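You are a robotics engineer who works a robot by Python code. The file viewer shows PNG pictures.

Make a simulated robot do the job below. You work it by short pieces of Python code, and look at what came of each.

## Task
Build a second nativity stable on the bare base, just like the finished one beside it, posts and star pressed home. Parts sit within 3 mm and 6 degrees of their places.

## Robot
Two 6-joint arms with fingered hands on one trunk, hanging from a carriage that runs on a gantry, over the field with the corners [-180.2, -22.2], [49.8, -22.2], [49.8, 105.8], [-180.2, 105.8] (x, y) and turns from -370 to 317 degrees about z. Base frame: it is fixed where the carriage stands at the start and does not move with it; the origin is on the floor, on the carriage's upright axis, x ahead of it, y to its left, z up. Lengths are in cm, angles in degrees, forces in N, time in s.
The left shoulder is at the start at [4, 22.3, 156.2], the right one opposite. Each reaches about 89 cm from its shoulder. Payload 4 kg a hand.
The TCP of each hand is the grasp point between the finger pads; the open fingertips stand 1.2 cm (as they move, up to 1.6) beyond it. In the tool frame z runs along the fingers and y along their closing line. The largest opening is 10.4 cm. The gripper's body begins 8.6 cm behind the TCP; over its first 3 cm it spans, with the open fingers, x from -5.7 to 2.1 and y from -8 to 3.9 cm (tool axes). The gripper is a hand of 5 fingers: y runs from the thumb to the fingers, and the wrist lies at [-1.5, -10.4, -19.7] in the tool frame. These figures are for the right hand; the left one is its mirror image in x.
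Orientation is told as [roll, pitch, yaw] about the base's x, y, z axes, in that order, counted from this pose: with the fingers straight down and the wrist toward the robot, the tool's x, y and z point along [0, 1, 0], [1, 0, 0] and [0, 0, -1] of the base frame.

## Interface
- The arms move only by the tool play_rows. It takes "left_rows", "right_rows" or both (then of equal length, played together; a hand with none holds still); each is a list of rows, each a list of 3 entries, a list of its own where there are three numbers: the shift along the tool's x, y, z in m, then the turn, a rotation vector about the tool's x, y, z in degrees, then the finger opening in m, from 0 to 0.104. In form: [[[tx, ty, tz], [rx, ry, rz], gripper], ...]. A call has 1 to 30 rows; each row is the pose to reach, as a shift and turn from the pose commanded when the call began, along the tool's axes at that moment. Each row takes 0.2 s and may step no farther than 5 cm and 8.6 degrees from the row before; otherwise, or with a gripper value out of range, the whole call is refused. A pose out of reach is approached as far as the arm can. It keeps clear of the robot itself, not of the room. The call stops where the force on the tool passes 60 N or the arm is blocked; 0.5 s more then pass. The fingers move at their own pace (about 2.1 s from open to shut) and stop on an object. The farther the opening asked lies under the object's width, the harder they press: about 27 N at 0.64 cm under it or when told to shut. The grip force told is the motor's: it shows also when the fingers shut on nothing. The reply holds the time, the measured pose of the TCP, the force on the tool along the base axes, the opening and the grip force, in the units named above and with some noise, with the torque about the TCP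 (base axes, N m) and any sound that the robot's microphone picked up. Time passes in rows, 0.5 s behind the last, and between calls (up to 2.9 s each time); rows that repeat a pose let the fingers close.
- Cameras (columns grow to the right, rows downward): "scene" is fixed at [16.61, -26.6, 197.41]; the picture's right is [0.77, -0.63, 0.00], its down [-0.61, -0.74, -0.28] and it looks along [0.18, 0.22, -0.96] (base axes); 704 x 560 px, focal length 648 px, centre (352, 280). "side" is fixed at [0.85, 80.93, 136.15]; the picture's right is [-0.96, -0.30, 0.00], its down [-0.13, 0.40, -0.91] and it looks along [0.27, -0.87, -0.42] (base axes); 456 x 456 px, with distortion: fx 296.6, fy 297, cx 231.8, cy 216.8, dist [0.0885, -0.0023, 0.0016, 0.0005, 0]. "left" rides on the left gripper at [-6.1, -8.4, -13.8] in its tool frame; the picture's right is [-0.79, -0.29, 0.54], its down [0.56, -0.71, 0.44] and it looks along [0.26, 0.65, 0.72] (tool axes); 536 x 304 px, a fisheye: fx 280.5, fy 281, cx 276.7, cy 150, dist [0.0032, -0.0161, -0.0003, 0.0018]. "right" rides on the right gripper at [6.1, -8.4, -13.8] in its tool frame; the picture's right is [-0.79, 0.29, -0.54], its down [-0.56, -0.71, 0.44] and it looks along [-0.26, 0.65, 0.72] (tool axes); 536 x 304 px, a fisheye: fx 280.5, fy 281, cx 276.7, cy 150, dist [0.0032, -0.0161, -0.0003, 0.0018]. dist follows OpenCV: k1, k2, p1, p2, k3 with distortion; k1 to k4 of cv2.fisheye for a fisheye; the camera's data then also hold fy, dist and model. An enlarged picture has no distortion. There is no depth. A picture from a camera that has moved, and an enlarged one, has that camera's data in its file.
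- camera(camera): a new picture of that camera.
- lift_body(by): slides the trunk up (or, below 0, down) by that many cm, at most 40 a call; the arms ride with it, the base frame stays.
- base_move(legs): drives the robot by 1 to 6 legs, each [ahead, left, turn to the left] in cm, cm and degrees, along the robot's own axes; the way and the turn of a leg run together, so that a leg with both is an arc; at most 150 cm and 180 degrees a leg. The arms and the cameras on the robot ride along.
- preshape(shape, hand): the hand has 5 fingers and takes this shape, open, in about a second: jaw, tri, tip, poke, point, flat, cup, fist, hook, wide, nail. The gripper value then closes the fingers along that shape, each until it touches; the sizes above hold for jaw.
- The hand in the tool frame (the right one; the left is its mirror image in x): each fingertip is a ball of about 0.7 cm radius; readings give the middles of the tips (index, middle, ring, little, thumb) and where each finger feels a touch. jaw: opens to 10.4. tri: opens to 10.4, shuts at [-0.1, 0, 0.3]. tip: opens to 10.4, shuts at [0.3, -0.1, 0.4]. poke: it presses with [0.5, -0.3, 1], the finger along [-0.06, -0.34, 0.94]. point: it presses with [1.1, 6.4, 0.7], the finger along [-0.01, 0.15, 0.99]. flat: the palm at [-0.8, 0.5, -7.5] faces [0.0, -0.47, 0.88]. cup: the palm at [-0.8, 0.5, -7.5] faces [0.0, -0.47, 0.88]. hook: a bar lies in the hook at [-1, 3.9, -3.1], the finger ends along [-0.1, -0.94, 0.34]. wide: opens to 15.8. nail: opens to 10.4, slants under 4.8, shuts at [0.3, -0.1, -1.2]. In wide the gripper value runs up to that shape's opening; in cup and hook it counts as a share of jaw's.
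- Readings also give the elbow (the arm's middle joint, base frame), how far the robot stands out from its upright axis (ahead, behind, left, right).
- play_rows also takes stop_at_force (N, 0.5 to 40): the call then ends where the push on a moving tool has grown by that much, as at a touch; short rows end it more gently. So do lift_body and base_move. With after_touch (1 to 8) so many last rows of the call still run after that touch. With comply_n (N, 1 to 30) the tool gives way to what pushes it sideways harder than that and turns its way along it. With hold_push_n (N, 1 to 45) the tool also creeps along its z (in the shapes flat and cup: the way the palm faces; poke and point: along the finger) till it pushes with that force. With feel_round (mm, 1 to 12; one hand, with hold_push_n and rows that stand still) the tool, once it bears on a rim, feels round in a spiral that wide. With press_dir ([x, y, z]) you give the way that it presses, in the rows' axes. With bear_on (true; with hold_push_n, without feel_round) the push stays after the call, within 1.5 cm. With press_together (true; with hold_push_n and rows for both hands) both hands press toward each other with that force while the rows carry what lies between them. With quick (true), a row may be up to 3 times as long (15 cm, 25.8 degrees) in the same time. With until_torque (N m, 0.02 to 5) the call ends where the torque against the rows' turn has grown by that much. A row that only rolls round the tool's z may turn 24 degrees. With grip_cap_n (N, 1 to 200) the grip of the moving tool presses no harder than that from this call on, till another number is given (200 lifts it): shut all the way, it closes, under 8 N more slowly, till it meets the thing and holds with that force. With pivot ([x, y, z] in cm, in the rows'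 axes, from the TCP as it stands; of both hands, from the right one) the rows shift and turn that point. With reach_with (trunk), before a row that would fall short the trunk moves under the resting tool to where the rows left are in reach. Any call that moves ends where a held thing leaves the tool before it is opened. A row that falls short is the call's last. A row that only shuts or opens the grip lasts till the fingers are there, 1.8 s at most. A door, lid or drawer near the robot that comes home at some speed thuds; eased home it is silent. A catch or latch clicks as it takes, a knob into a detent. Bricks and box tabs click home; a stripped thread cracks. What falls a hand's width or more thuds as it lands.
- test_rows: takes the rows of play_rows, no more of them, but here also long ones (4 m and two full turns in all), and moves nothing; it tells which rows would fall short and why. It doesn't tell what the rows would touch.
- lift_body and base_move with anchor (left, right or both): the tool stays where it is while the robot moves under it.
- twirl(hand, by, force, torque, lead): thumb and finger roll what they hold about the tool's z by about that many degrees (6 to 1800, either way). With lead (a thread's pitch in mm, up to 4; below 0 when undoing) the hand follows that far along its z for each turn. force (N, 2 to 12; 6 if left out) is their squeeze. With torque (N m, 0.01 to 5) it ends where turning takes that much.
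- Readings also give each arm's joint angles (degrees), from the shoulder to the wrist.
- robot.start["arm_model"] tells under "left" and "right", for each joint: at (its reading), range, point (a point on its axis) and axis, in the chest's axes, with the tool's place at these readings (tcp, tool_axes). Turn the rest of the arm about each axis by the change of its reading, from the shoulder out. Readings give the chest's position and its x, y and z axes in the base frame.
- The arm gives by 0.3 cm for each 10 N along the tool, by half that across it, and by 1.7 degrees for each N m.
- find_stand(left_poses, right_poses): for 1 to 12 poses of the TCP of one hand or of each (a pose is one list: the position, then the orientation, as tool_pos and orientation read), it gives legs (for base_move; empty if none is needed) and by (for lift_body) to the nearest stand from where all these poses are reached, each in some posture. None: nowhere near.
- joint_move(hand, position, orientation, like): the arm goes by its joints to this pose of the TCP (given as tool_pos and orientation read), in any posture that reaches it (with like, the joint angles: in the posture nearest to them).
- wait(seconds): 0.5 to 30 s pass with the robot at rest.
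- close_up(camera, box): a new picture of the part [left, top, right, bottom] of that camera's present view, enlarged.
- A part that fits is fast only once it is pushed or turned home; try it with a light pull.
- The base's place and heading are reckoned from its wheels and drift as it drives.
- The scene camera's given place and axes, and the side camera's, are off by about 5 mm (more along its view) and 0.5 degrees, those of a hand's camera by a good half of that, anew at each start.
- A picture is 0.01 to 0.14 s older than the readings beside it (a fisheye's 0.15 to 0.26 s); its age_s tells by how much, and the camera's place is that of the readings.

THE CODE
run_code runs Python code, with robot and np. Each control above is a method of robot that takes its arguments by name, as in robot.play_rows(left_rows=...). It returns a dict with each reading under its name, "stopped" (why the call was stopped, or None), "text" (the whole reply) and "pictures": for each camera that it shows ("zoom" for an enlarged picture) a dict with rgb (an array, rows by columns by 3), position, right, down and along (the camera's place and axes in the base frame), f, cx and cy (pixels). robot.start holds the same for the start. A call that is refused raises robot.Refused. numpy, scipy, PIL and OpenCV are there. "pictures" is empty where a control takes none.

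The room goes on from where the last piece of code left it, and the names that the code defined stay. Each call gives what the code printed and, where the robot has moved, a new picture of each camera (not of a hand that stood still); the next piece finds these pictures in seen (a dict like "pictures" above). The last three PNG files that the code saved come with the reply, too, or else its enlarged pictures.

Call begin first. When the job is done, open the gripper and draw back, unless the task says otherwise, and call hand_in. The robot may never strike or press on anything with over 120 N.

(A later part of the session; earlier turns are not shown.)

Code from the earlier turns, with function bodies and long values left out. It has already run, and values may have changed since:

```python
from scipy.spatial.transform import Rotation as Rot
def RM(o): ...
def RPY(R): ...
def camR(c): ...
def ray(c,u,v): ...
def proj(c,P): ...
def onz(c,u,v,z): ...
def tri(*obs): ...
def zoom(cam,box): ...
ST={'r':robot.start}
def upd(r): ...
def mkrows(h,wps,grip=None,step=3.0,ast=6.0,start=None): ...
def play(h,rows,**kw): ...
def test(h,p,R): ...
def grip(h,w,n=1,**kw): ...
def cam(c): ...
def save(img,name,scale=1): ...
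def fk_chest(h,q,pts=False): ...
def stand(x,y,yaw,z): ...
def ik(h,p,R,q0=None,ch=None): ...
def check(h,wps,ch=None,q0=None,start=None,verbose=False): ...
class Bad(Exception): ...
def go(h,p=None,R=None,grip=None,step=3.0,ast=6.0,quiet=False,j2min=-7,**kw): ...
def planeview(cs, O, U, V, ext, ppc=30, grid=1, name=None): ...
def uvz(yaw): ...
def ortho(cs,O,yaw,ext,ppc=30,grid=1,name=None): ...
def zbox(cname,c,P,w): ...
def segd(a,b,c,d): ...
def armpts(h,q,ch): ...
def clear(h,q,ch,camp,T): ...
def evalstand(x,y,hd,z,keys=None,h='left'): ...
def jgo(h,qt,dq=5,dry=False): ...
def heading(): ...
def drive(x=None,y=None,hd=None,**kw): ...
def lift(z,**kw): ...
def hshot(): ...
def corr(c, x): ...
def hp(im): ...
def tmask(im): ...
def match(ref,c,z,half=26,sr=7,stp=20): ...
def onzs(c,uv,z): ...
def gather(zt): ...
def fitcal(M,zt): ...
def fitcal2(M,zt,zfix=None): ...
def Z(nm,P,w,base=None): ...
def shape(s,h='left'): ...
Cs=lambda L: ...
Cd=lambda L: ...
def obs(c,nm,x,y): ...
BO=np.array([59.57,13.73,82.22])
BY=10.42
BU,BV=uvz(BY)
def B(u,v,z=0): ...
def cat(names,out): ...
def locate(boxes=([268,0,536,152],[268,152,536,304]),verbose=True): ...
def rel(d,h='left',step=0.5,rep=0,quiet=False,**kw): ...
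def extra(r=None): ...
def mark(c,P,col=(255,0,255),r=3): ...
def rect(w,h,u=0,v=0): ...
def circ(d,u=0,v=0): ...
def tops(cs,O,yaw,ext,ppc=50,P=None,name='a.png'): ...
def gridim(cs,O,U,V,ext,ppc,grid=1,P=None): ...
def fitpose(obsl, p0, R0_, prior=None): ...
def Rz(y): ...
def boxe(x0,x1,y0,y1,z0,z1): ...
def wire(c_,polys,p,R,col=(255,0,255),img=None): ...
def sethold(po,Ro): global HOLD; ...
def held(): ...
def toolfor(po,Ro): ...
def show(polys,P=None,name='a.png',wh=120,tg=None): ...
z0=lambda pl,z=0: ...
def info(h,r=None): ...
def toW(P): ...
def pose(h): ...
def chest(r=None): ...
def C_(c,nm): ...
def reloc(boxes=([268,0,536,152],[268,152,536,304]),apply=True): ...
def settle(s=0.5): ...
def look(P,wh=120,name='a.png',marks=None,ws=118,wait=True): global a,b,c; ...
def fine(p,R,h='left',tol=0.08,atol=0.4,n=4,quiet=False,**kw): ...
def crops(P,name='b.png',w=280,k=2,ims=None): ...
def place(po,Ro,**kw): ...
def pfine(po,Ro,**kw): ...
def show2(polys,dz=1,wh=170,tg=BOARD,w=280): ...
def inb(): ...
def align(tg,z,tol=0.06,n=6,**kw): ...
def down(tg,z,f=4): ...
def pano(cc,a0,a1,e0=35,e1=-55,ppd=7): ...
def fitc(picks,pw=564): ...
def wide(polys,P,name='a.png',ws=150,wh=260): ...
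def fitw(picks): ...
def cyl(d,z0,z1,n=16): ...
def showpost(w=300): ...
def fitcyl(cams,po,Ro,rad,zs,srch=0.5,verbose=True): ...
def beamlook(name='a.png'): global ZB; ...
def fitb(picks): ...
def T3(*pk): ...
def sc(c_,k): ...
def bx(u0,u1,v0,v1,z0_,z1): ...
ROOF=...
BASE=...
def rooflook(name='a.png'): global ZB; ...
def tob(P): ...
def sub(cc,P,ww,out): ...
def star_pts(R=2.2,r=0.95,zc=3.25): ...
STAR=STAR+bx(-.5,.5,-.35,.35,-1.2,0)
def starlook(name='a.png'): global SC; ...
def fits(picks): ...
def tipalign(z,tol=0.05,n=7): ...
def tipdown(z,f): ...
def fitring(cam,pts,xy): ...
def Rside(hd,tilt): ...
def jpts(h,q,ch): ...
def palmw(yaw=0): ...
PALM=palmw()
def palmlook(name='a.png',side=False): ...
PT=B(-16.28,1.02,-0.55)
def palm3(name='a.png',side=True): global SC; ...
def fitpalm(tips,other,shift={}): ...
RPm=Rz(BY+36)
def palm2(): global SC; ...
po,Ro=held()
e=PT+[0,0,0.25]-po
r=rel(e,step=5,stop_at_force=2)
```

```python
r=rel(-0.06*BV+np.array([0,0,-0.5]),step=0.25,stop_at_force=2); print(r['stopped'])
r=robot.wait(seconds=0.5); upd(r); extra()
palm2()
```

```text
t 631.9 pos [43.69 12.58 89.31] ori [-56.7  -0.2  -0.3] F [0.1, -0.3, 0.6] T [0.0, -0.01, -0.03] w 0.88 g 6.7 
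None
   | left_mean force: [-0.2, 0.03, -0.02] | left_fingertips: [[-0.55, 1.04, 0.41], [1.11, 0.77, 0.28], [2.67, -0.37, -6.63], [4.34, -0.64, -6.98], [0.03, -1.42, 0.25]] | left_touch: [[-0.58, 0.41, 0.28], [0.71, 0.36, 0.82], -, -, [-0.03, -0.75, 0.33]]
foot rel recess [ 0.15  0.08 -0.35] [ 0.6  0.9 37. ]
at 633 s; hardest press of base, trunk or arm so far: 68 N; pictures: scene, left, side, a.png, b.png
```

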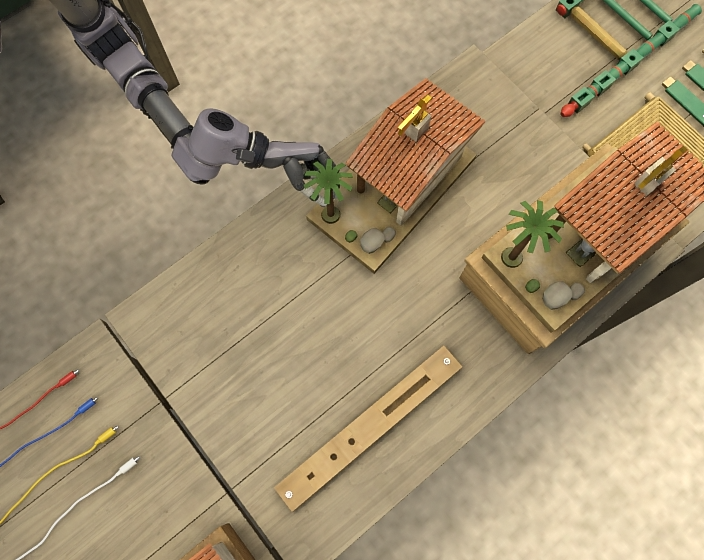

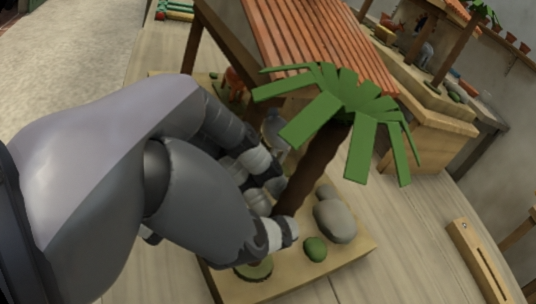

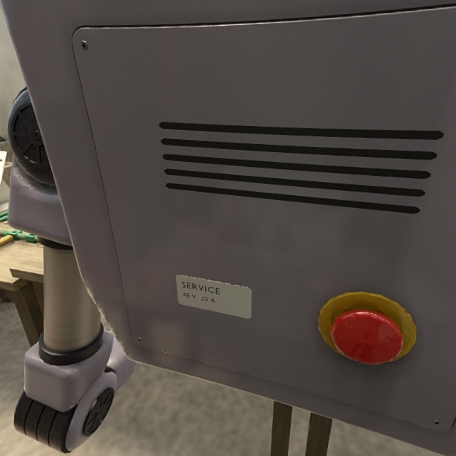

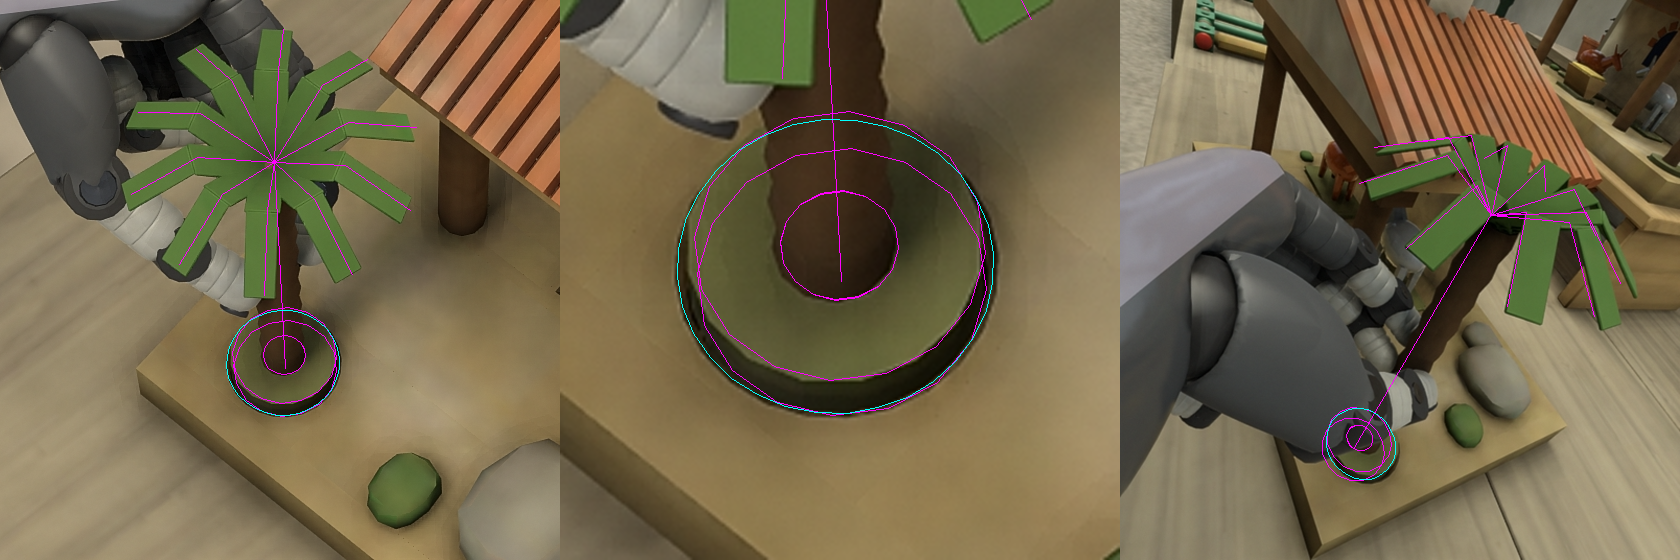

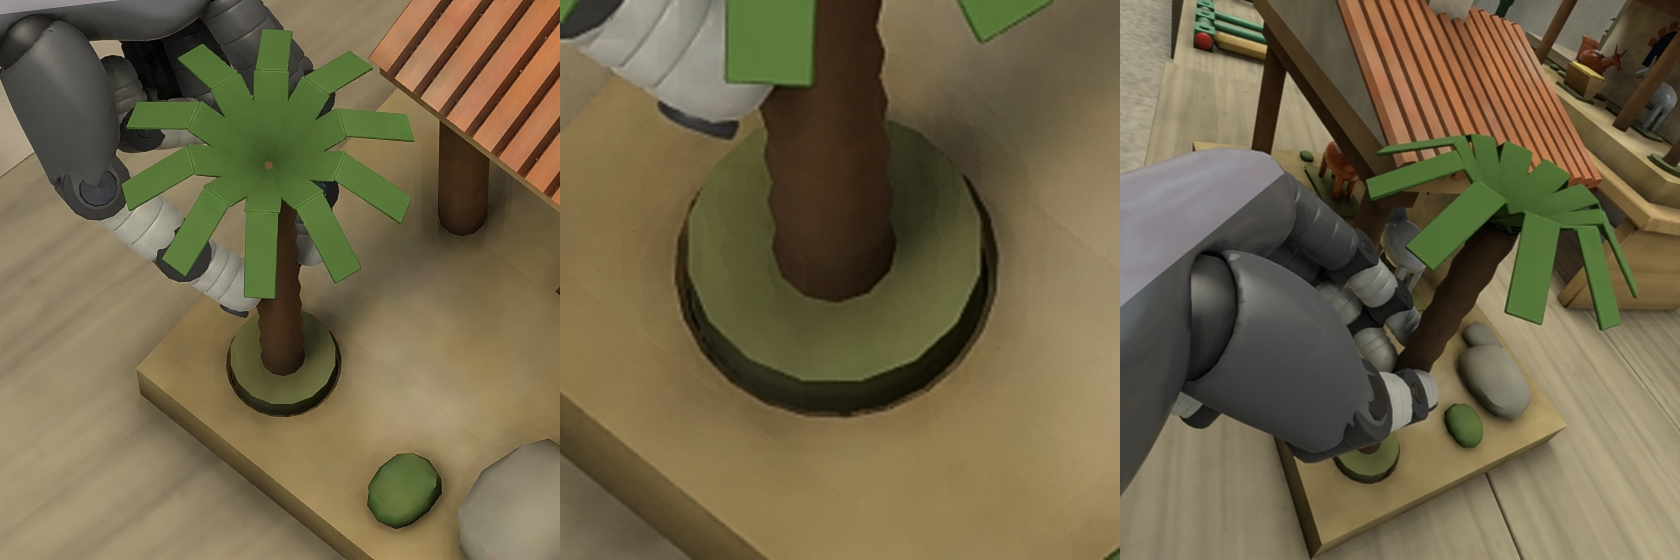

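```python
r=rel([0,0,-0.2],step=0.1,stop_at_force=1.5); print(r['stopped'])
r=robot.wait(seconds=0.5); upd(r); print(r['left_mean force'])
grip('left',3.0,n=2); extra()
p,R=pose('left'); bk=-R[:,2]*[1,1,0]; bk/=np.linalg.norm(bk)
r=rel(bk*3.0+[0,0,0.3],step=0.6,stop_at_force=2); print(r['stopped']); extra()
sethold(PT,RPm); palm2()
```

```text
t 634.0 pos [43.49 12.43 89.18] ori [-56.6  -0.3  -0.2] F [-0.3, 0.1, -0.9] T [-0.03, -0.01, -0.01] w 0.88 g 6.6 
None
[-0.09, -0.04, 0.16]
t 636.1 pos [43.5  12.43 89.19] ori [-56.6  -0.3  -0.2] F [-0.9, -0.9, 0.8] T [0.01, 0.0, 0.02] w 2.99 g 0.0 
   | left_mean force: [0.2, 0.0, 0.18] | left_fingertips: [[-0.71, 2.18, 0.44], [1.0, 2.18, 0.4], [2.6, -0.72, -5.57], [4.23, -1.0, -6.18], [-0.01, -2.23, 0.26]]
t 637.8 pos [43.58 15.49 89.63] ori [-56.7  -0.2  -0.1] F [-0.1, 0.1, 0.3] T [0.01, -0.01, 0.02] w 2.99 g 0.0 
None
   | left_fingertips: [[-0.71, 2.18, 0.44], [1.0, 2.18, 0.4], [2.59, -0.67, -5.55], [4.23, -1.0, -6.18], [-0.01, -2.23, 0.26]]
hold [ 4.62 -0.23  7.46]
foot rel recess [-0. -0.  0.] [ 0.  0. 36.]
at 638 s; hardest press of base, trunk or arm so far: 68 N; pictures: scene, left, side, a.png, b.png
```

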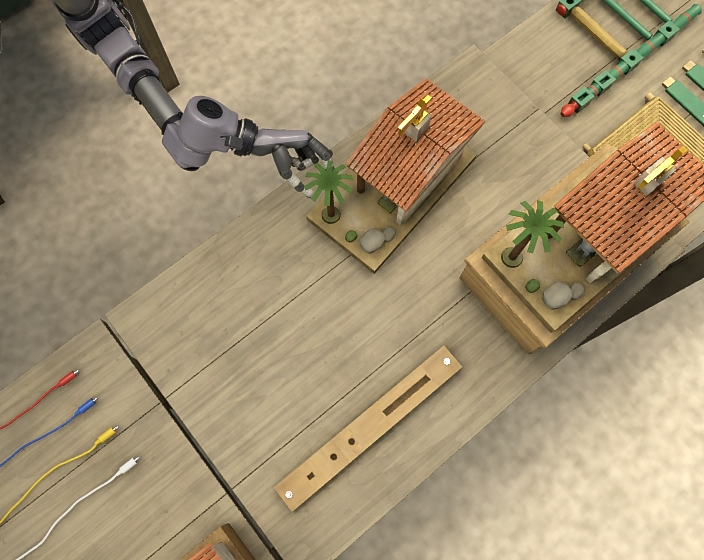

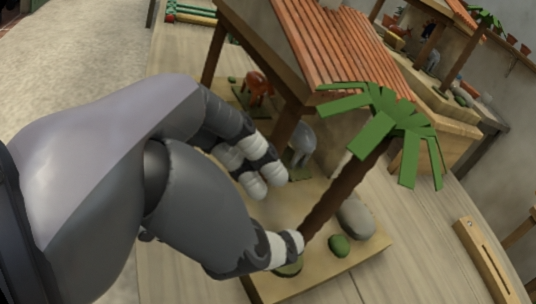

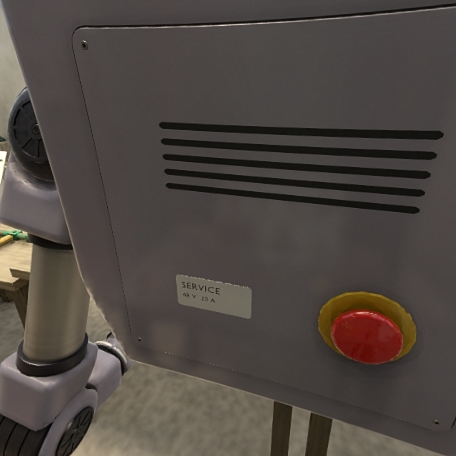

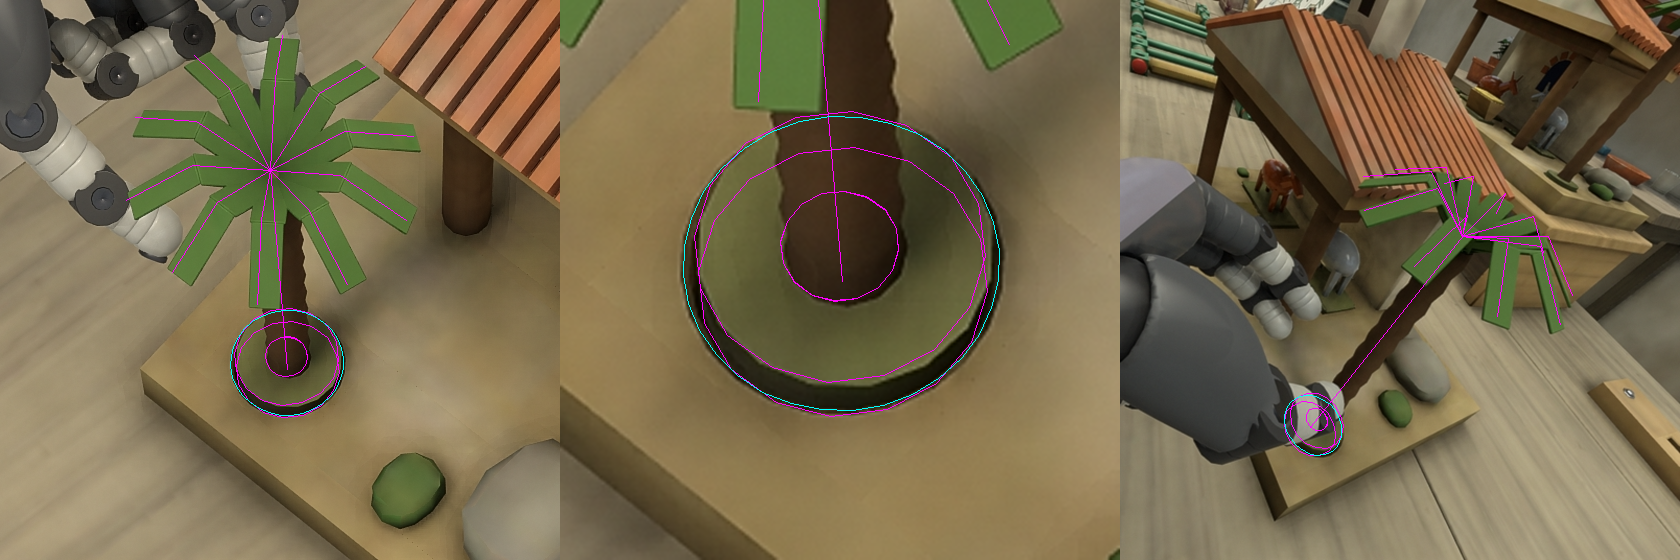

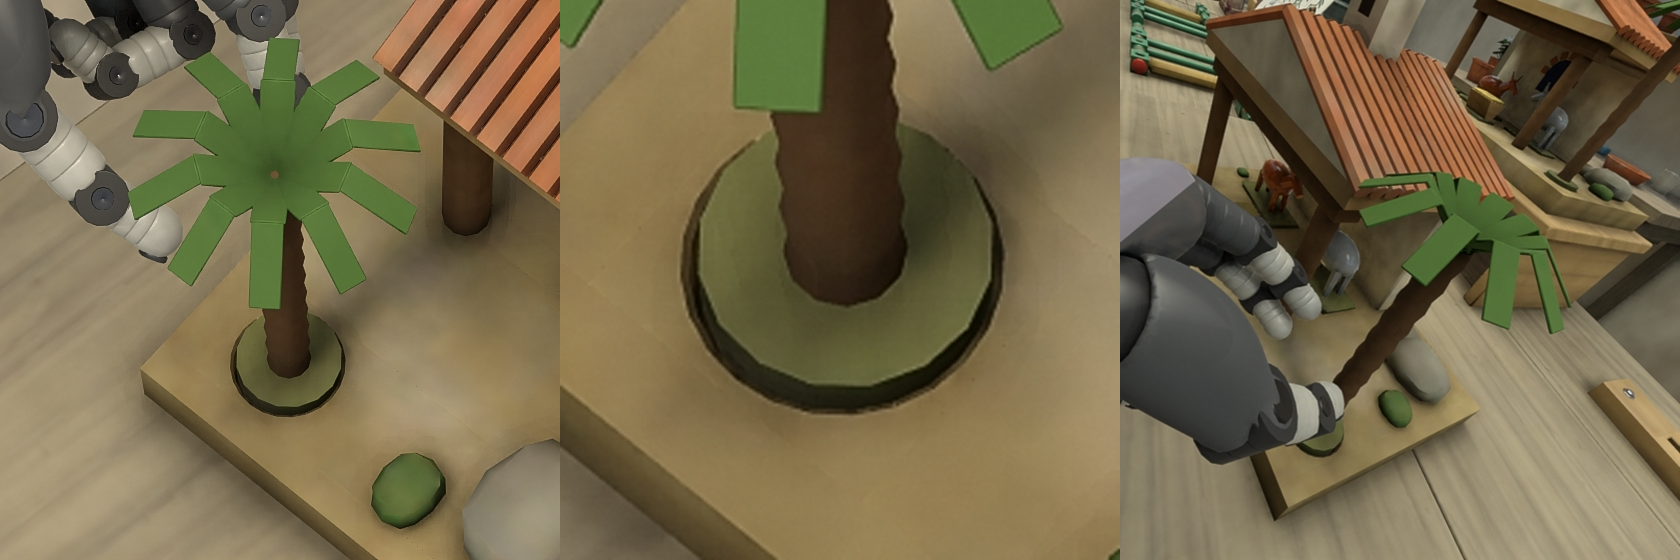

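```python
p,R=pose('left')
r=go('left',p+np.array([-0.5,7.0,0.5]),None,step=1.0,stop_at_force=3); print(r['stopped'],ST['r']['left_joint angles'],ST['r']['left_elbow'])
settle(); cf=Z('left',B(-4,-2,6),300); save(sc(cf,1.7)['rgb'],'a.png')
lift(157)
info('left')
fa=Z('scene',B(-4,-4,10),220); fb=Z('side',B(-3,-3,12),150)
save(sc(fa,1.5)['rgb'],'b.png'); save(sc(fb,2)['rgb'],'c.png')
```

```text
t 641.5 pos [42.96 22.19 90.02] ori [-56.6  -0.2  -0.1] F [1.8, 0.1, -0.5] T [-0.03, -0.01, 0.03] w 2.99 g 0.1 
None [-34.0, 10.6, 0.0, 119.6, -50.7, -49.3, 141.0] [31.57, 70.75, 99.45]
lift [2.97, 58.12, 156.63] [43.12, 22.3, 117.37] None
t 646.0 pos [ 43.12  22.3  117.37] ori [-56.6  -0.2  -0.2] F [0.1, 0.3, 0.3] T [-0.02, 0.0, 0.0] w 2.99 g 0.0
at 646 s; hardest press of base, trunk or arm so far: 68 N; pictures: scene, right, left, side, a.png, b.png, c.png
```

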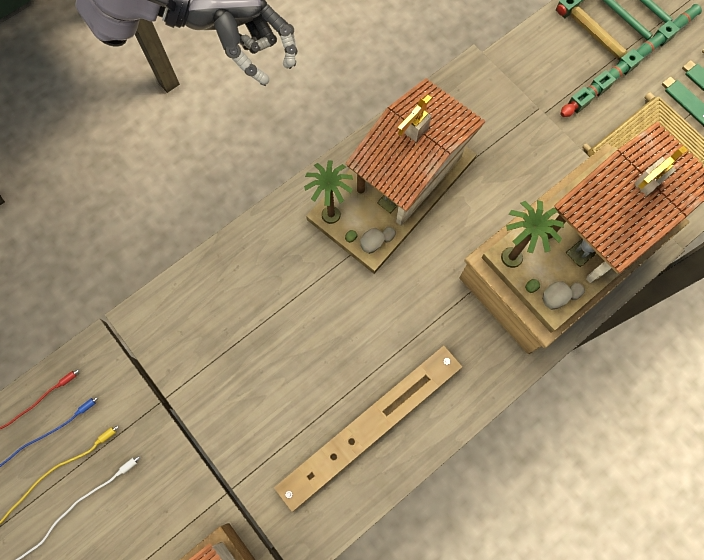

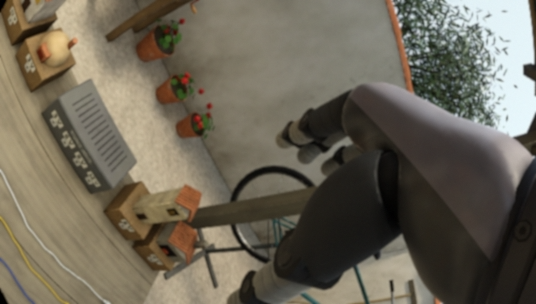

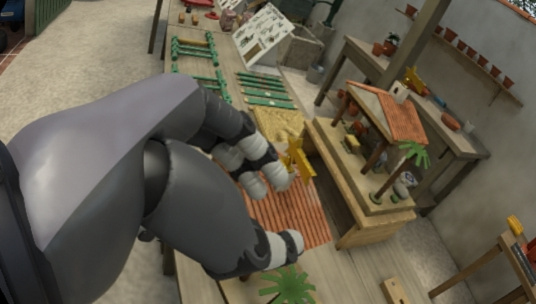

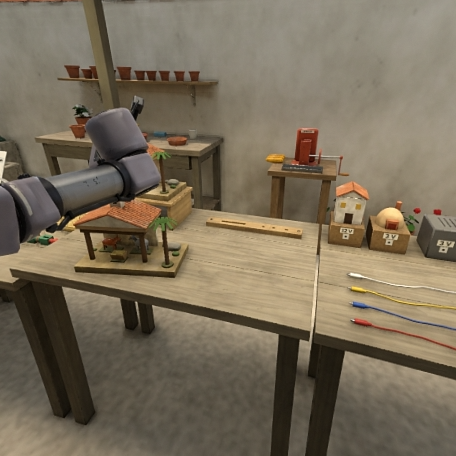

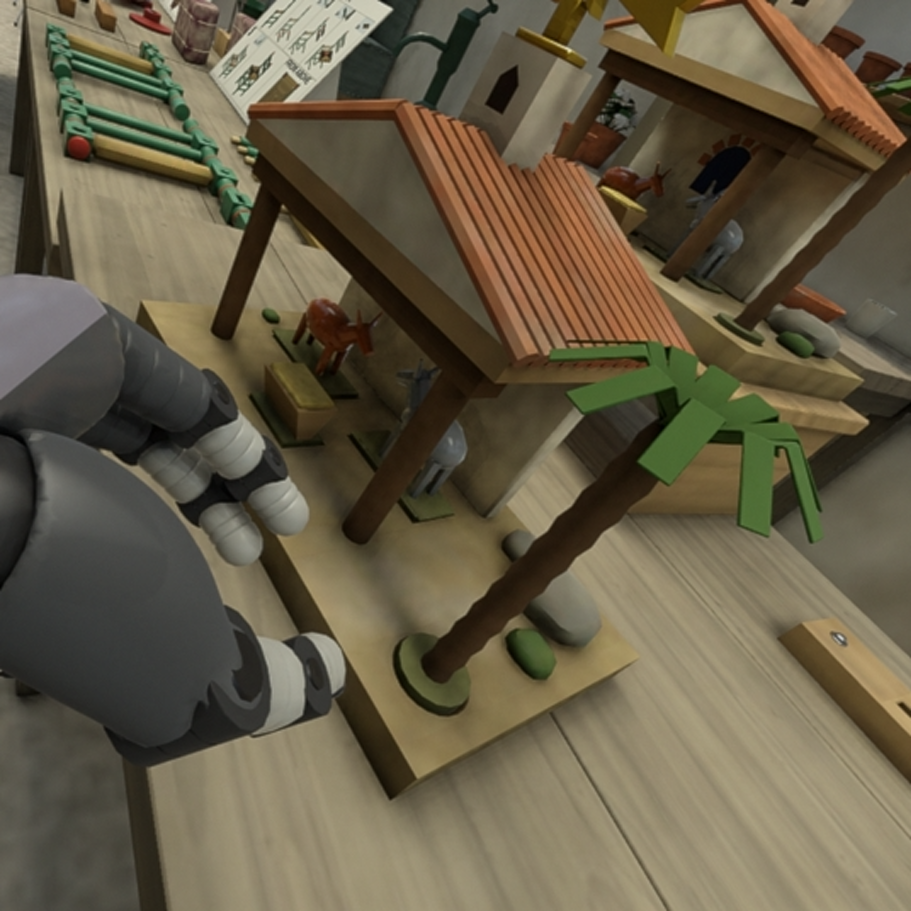

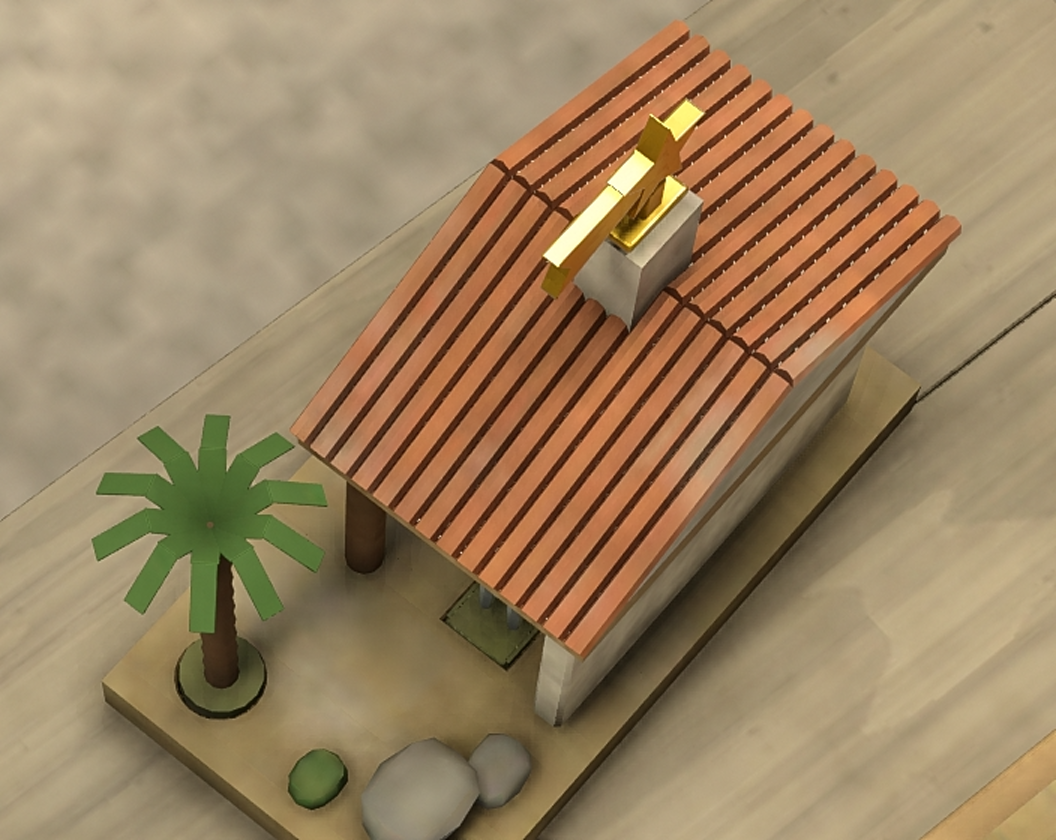

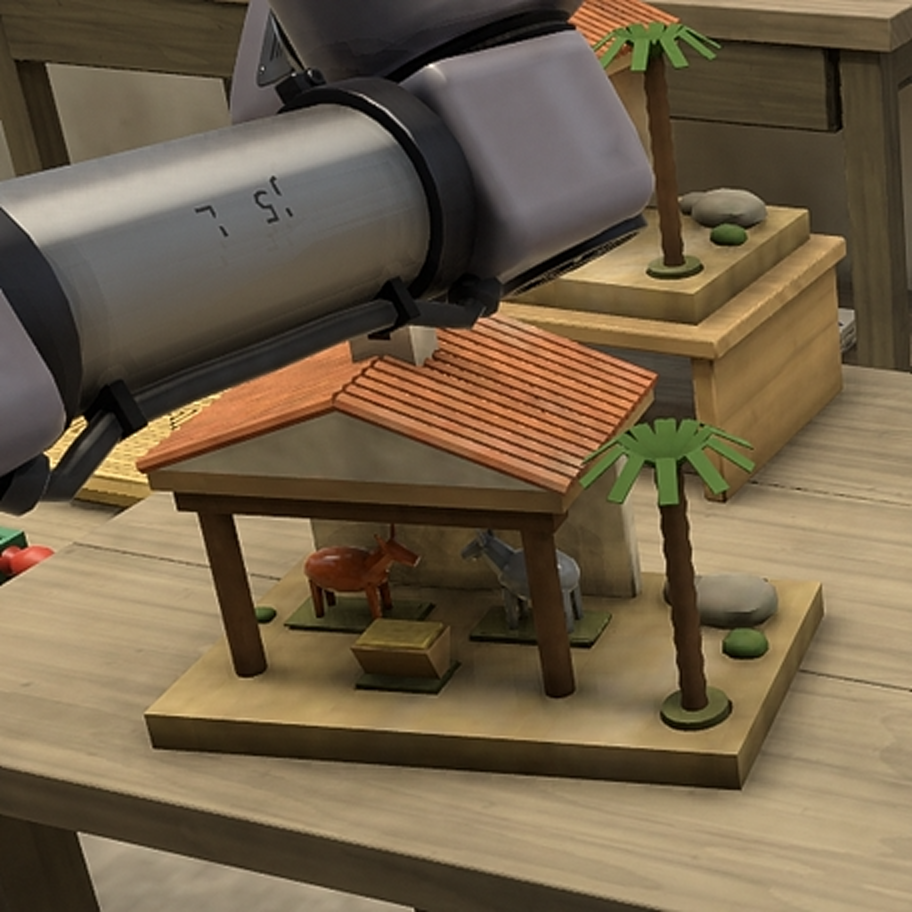

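```python
drive(26,58)
settle()
fb=Z('side',B(-3,-3,13),140); rb2=Z('side',np.array([72,-21,106.5]),105)
fa=Z('scene',B(-4,-4,12),220)
def full(k,O,yaw,extra_=0):
    R=Rz(yaw); im=wire(k,BASE,O,R,(0,255,255)); im=wire(k,ROOF,O+R@np.array([0,-4.88,11.45]),R,img=im)
    im=wire(k,STAR[:4],O+R@np.array([0,-4.9,20.65]),R,img=im); im=wire(k,PALM,O+R@np.array([-16.28,1.02,-0.55]),R,img=im); return im
cat([sc(fb,1.9)['rgb'],sc(rb2,1.9)['rgb']],'a.png')
cat([full(sc(fb,1.9),BO,BY),full(sc(rb2,1.9),np.array([75.58,-18.42,94.25]),0.2)],'b.png')
save(full(sc(fa,1.6),BO,BY),'c.png')
```

```text
drive [25.43, 57.9, -89.2] [25.71, 57.98, 156.81] -89.51 [65.58, 22.18, 117.51] [-56.6, -0.2, -0.3] None
at 648 s; hardest press of base, trunk or arm so far: 68 N; pictures: scene, right, left, side, a.png, b.png, c.png
```

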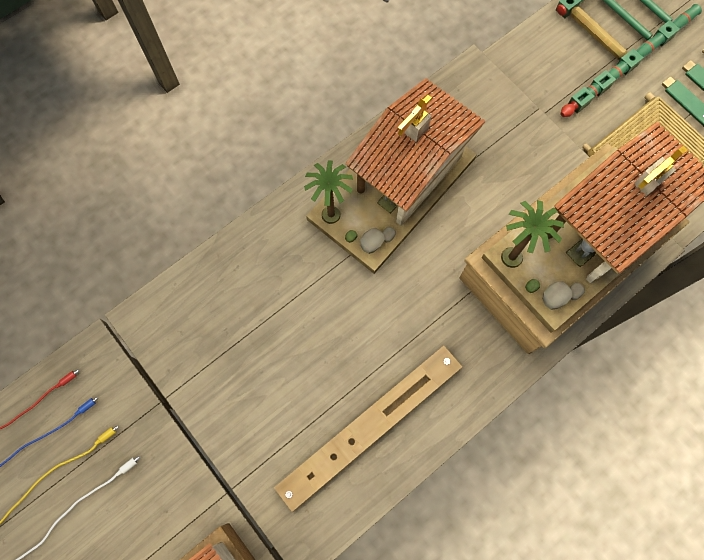

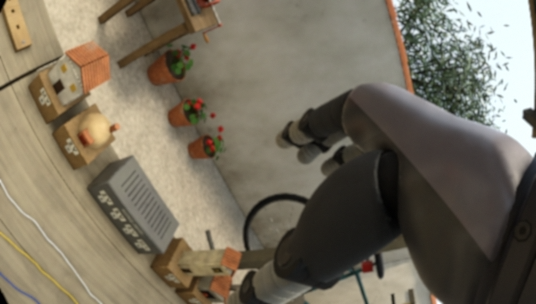

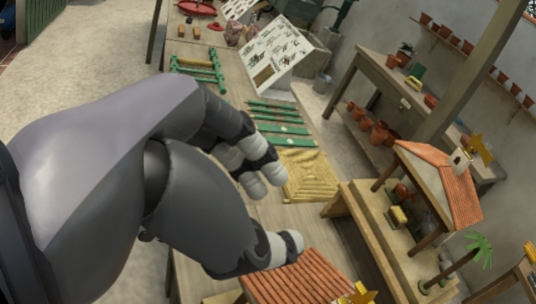

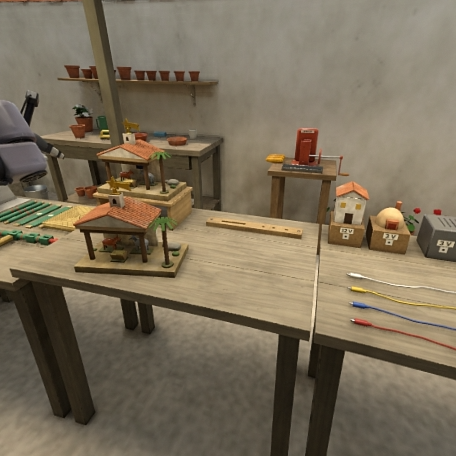

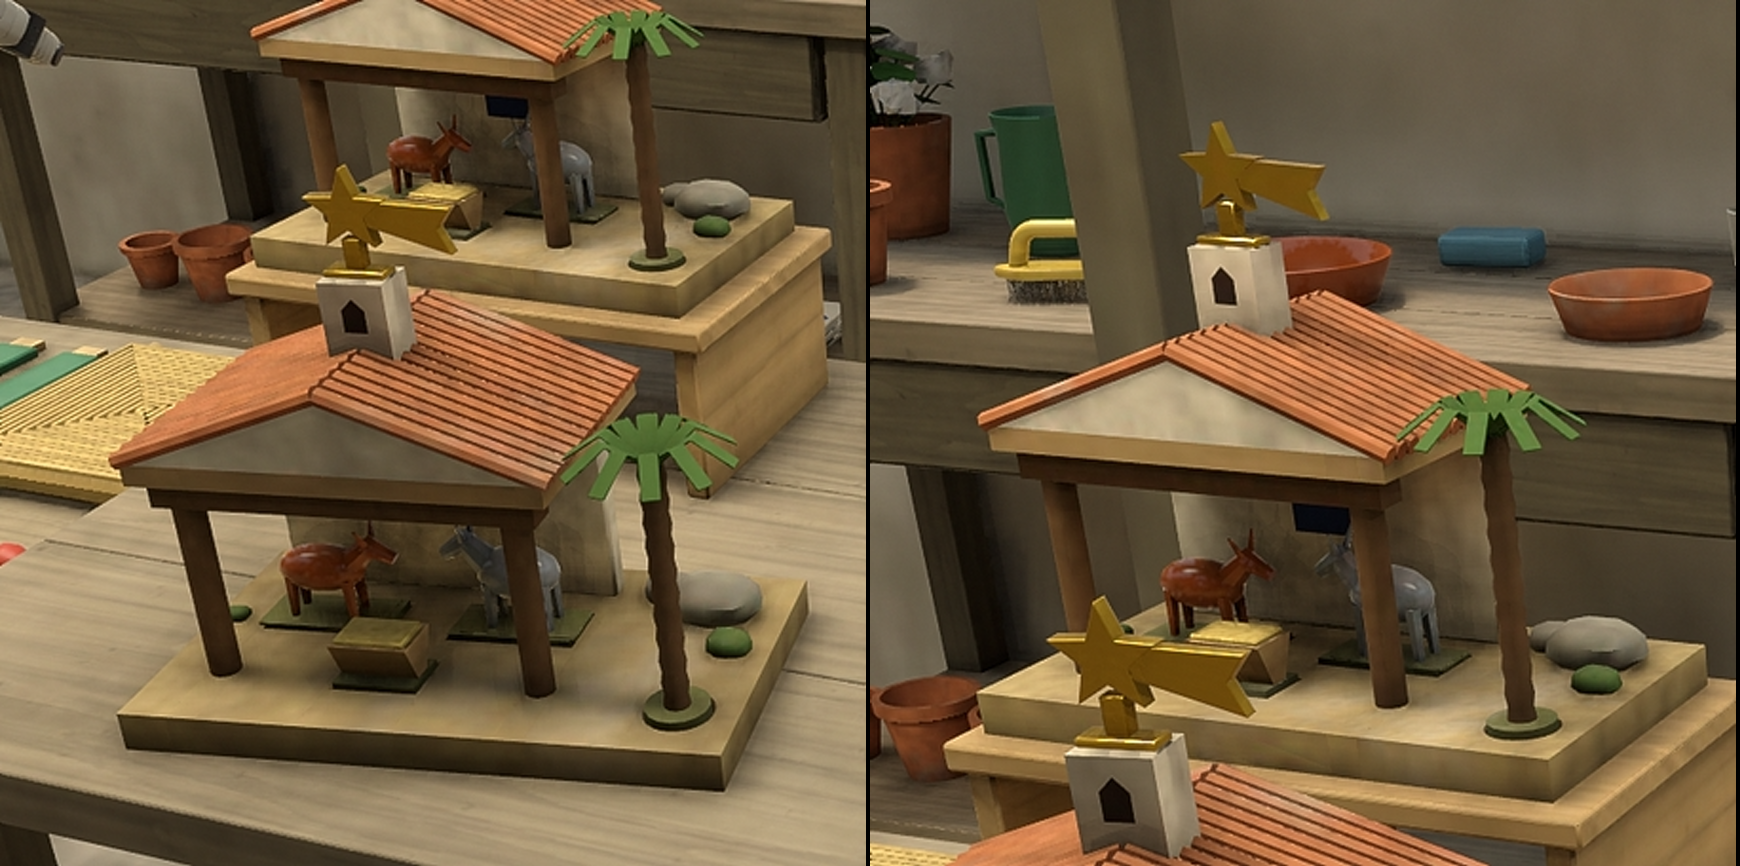

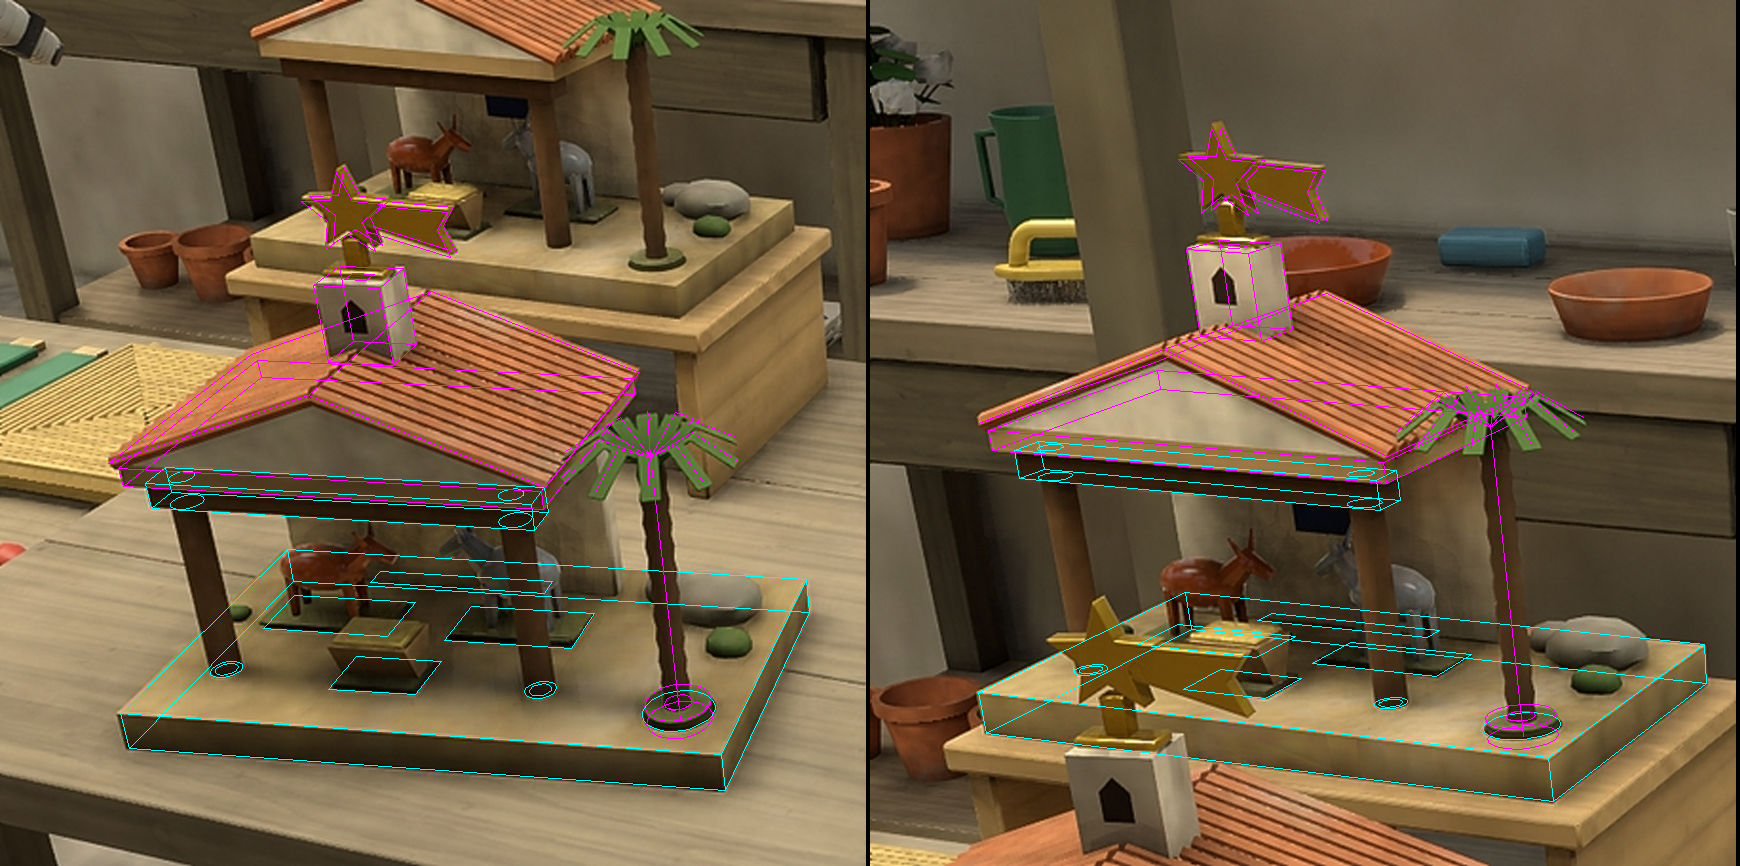

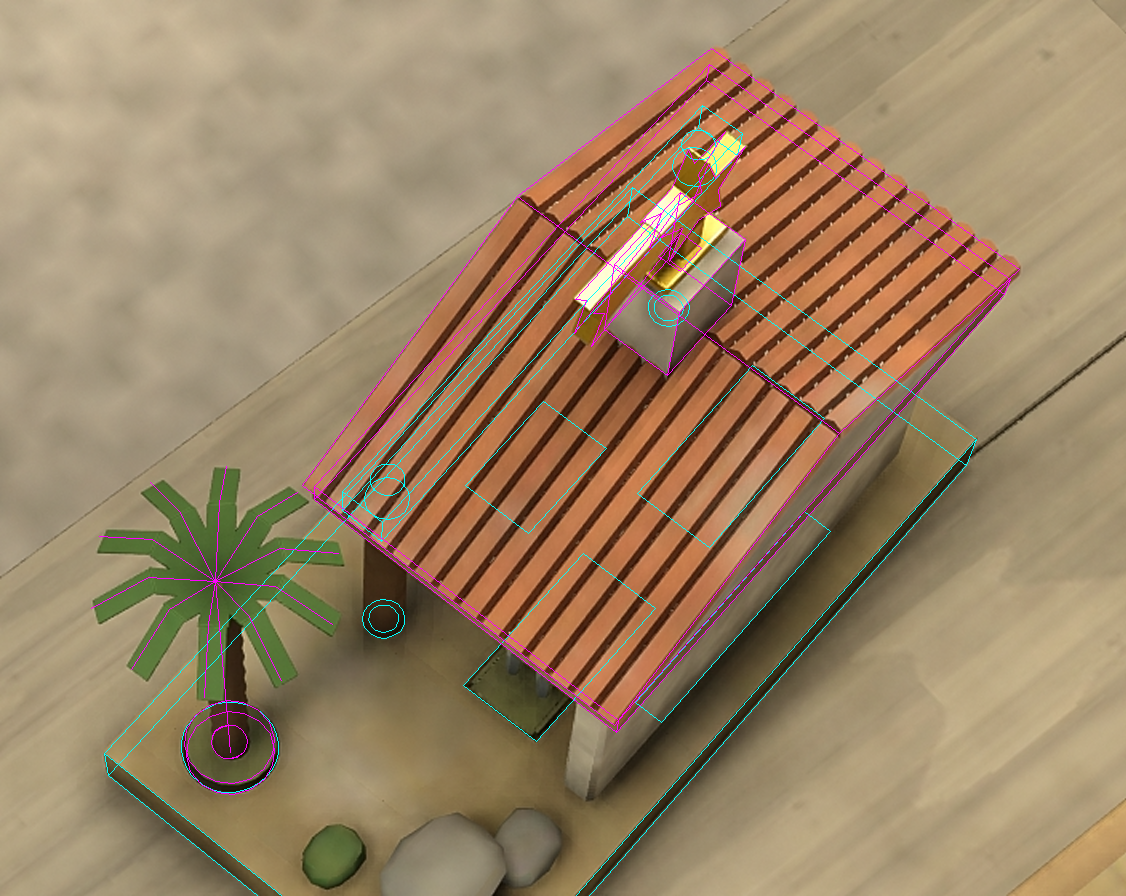

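```python
p,R=pose('left')
go('left',p+np.array([2,0,7.]),None,step=1.5)
grip('left',10.4,n=2)
lift(160)
r=robot.wait(seconds=1.0); upd(r); extra()
WL=bx(-9.5,9.5,-10.68,-9.32,0,11.4)
k1=sc(Z('scene',B(-6,-10,5),118),1.2); k2=sc(Z('scene',np.array([75.58-8,-28.4,99]),118),1.2)
cat([wire(k1,WL,BO,Rz(BY)),wire(k2,WL,np.array([75.58,-18.42,94.25]),Rz(0.2))],'a.png')
```

```text
t 649.8 pos [ 67.79  22.13 124.29] ori [-56.6  -0.1  -0.4] F [-0.4, 0.7, 0.0] T [-0.02, -0.02, 0.0] w 2.99 g 0.1 
t 655.5 pos [ 67.65  21.94 124.33] ori [-56.5  -0.3  -0.3] F [-0.6, -0.2, -0.3] T [0.01, -0.03, -0.02] w 9.78 g 0.0 
lift [25.71, 57.99, 160.2] [67.71, 22.08, 127.54] None
   | left_mean force: [0.05, -0.02, 0.04] | left_fingertips: [[-1.14, 5.89, 0.34], [1.0, 5.95, 0.47], [2.59, -0.67, -5.55], [4.23, -1.0, -6.18], [0.01, -5.85, 0.23]]
at 659 s; hardest press of base, trunk or arm so far: 68 N; pictures: scene, right, left, side, a.png
```

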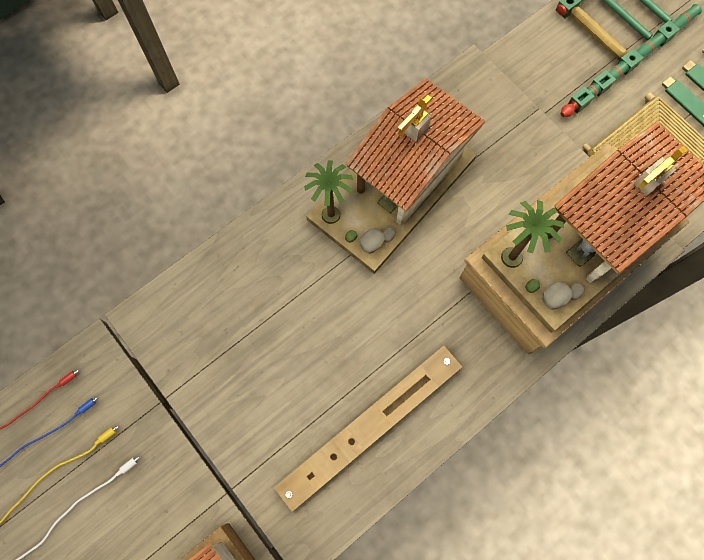

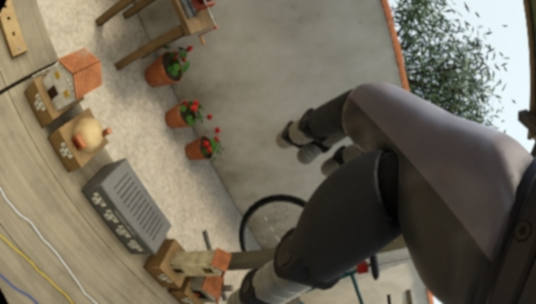

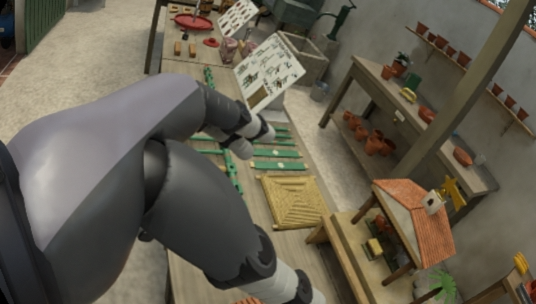

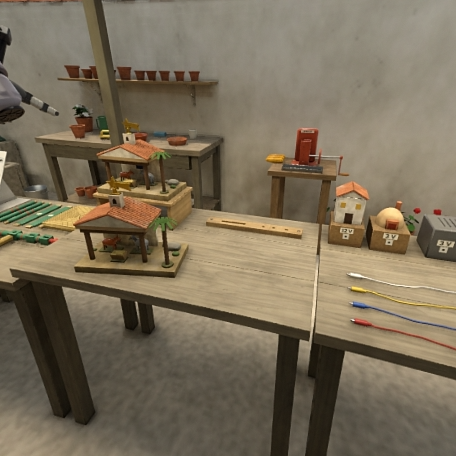

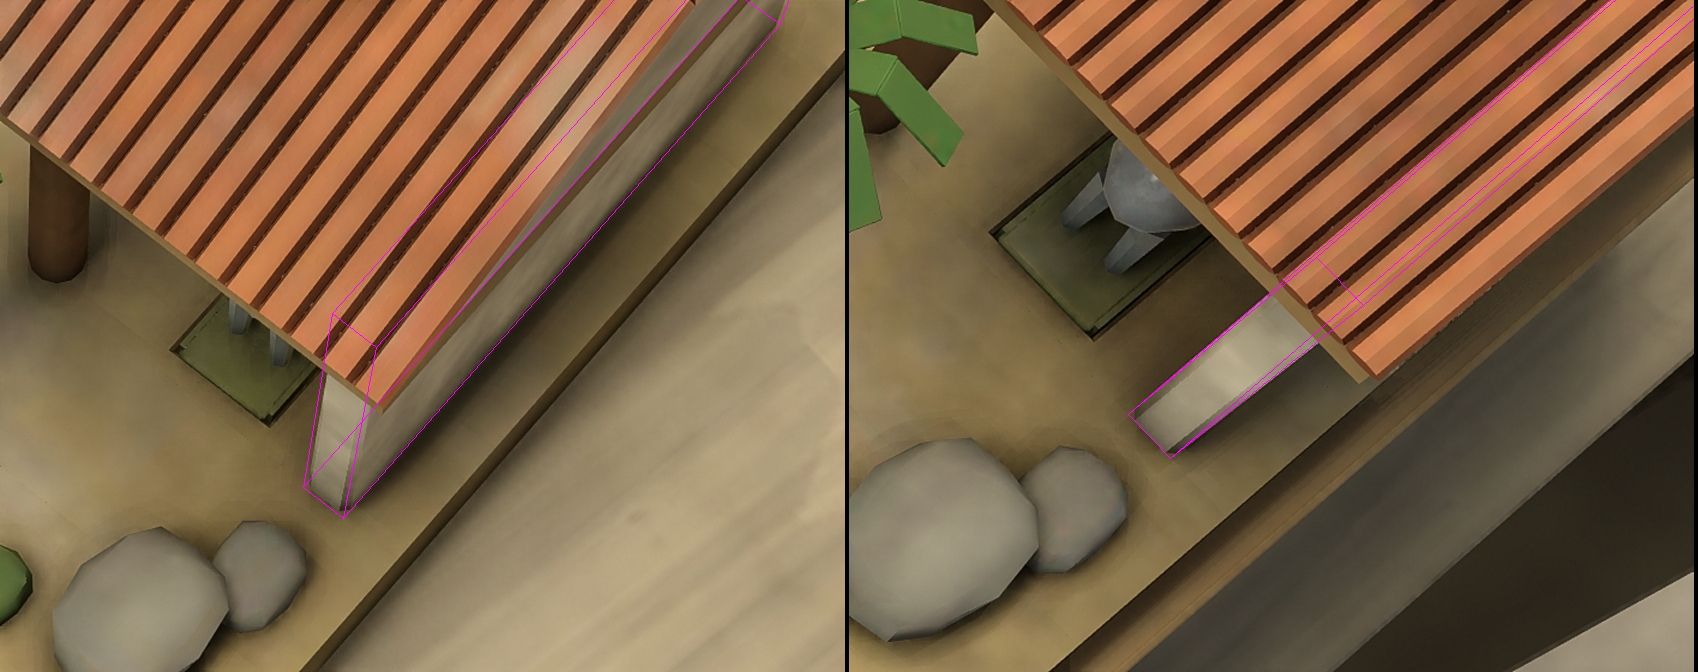

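Request:
hand_in()

```text
Handed in.
```

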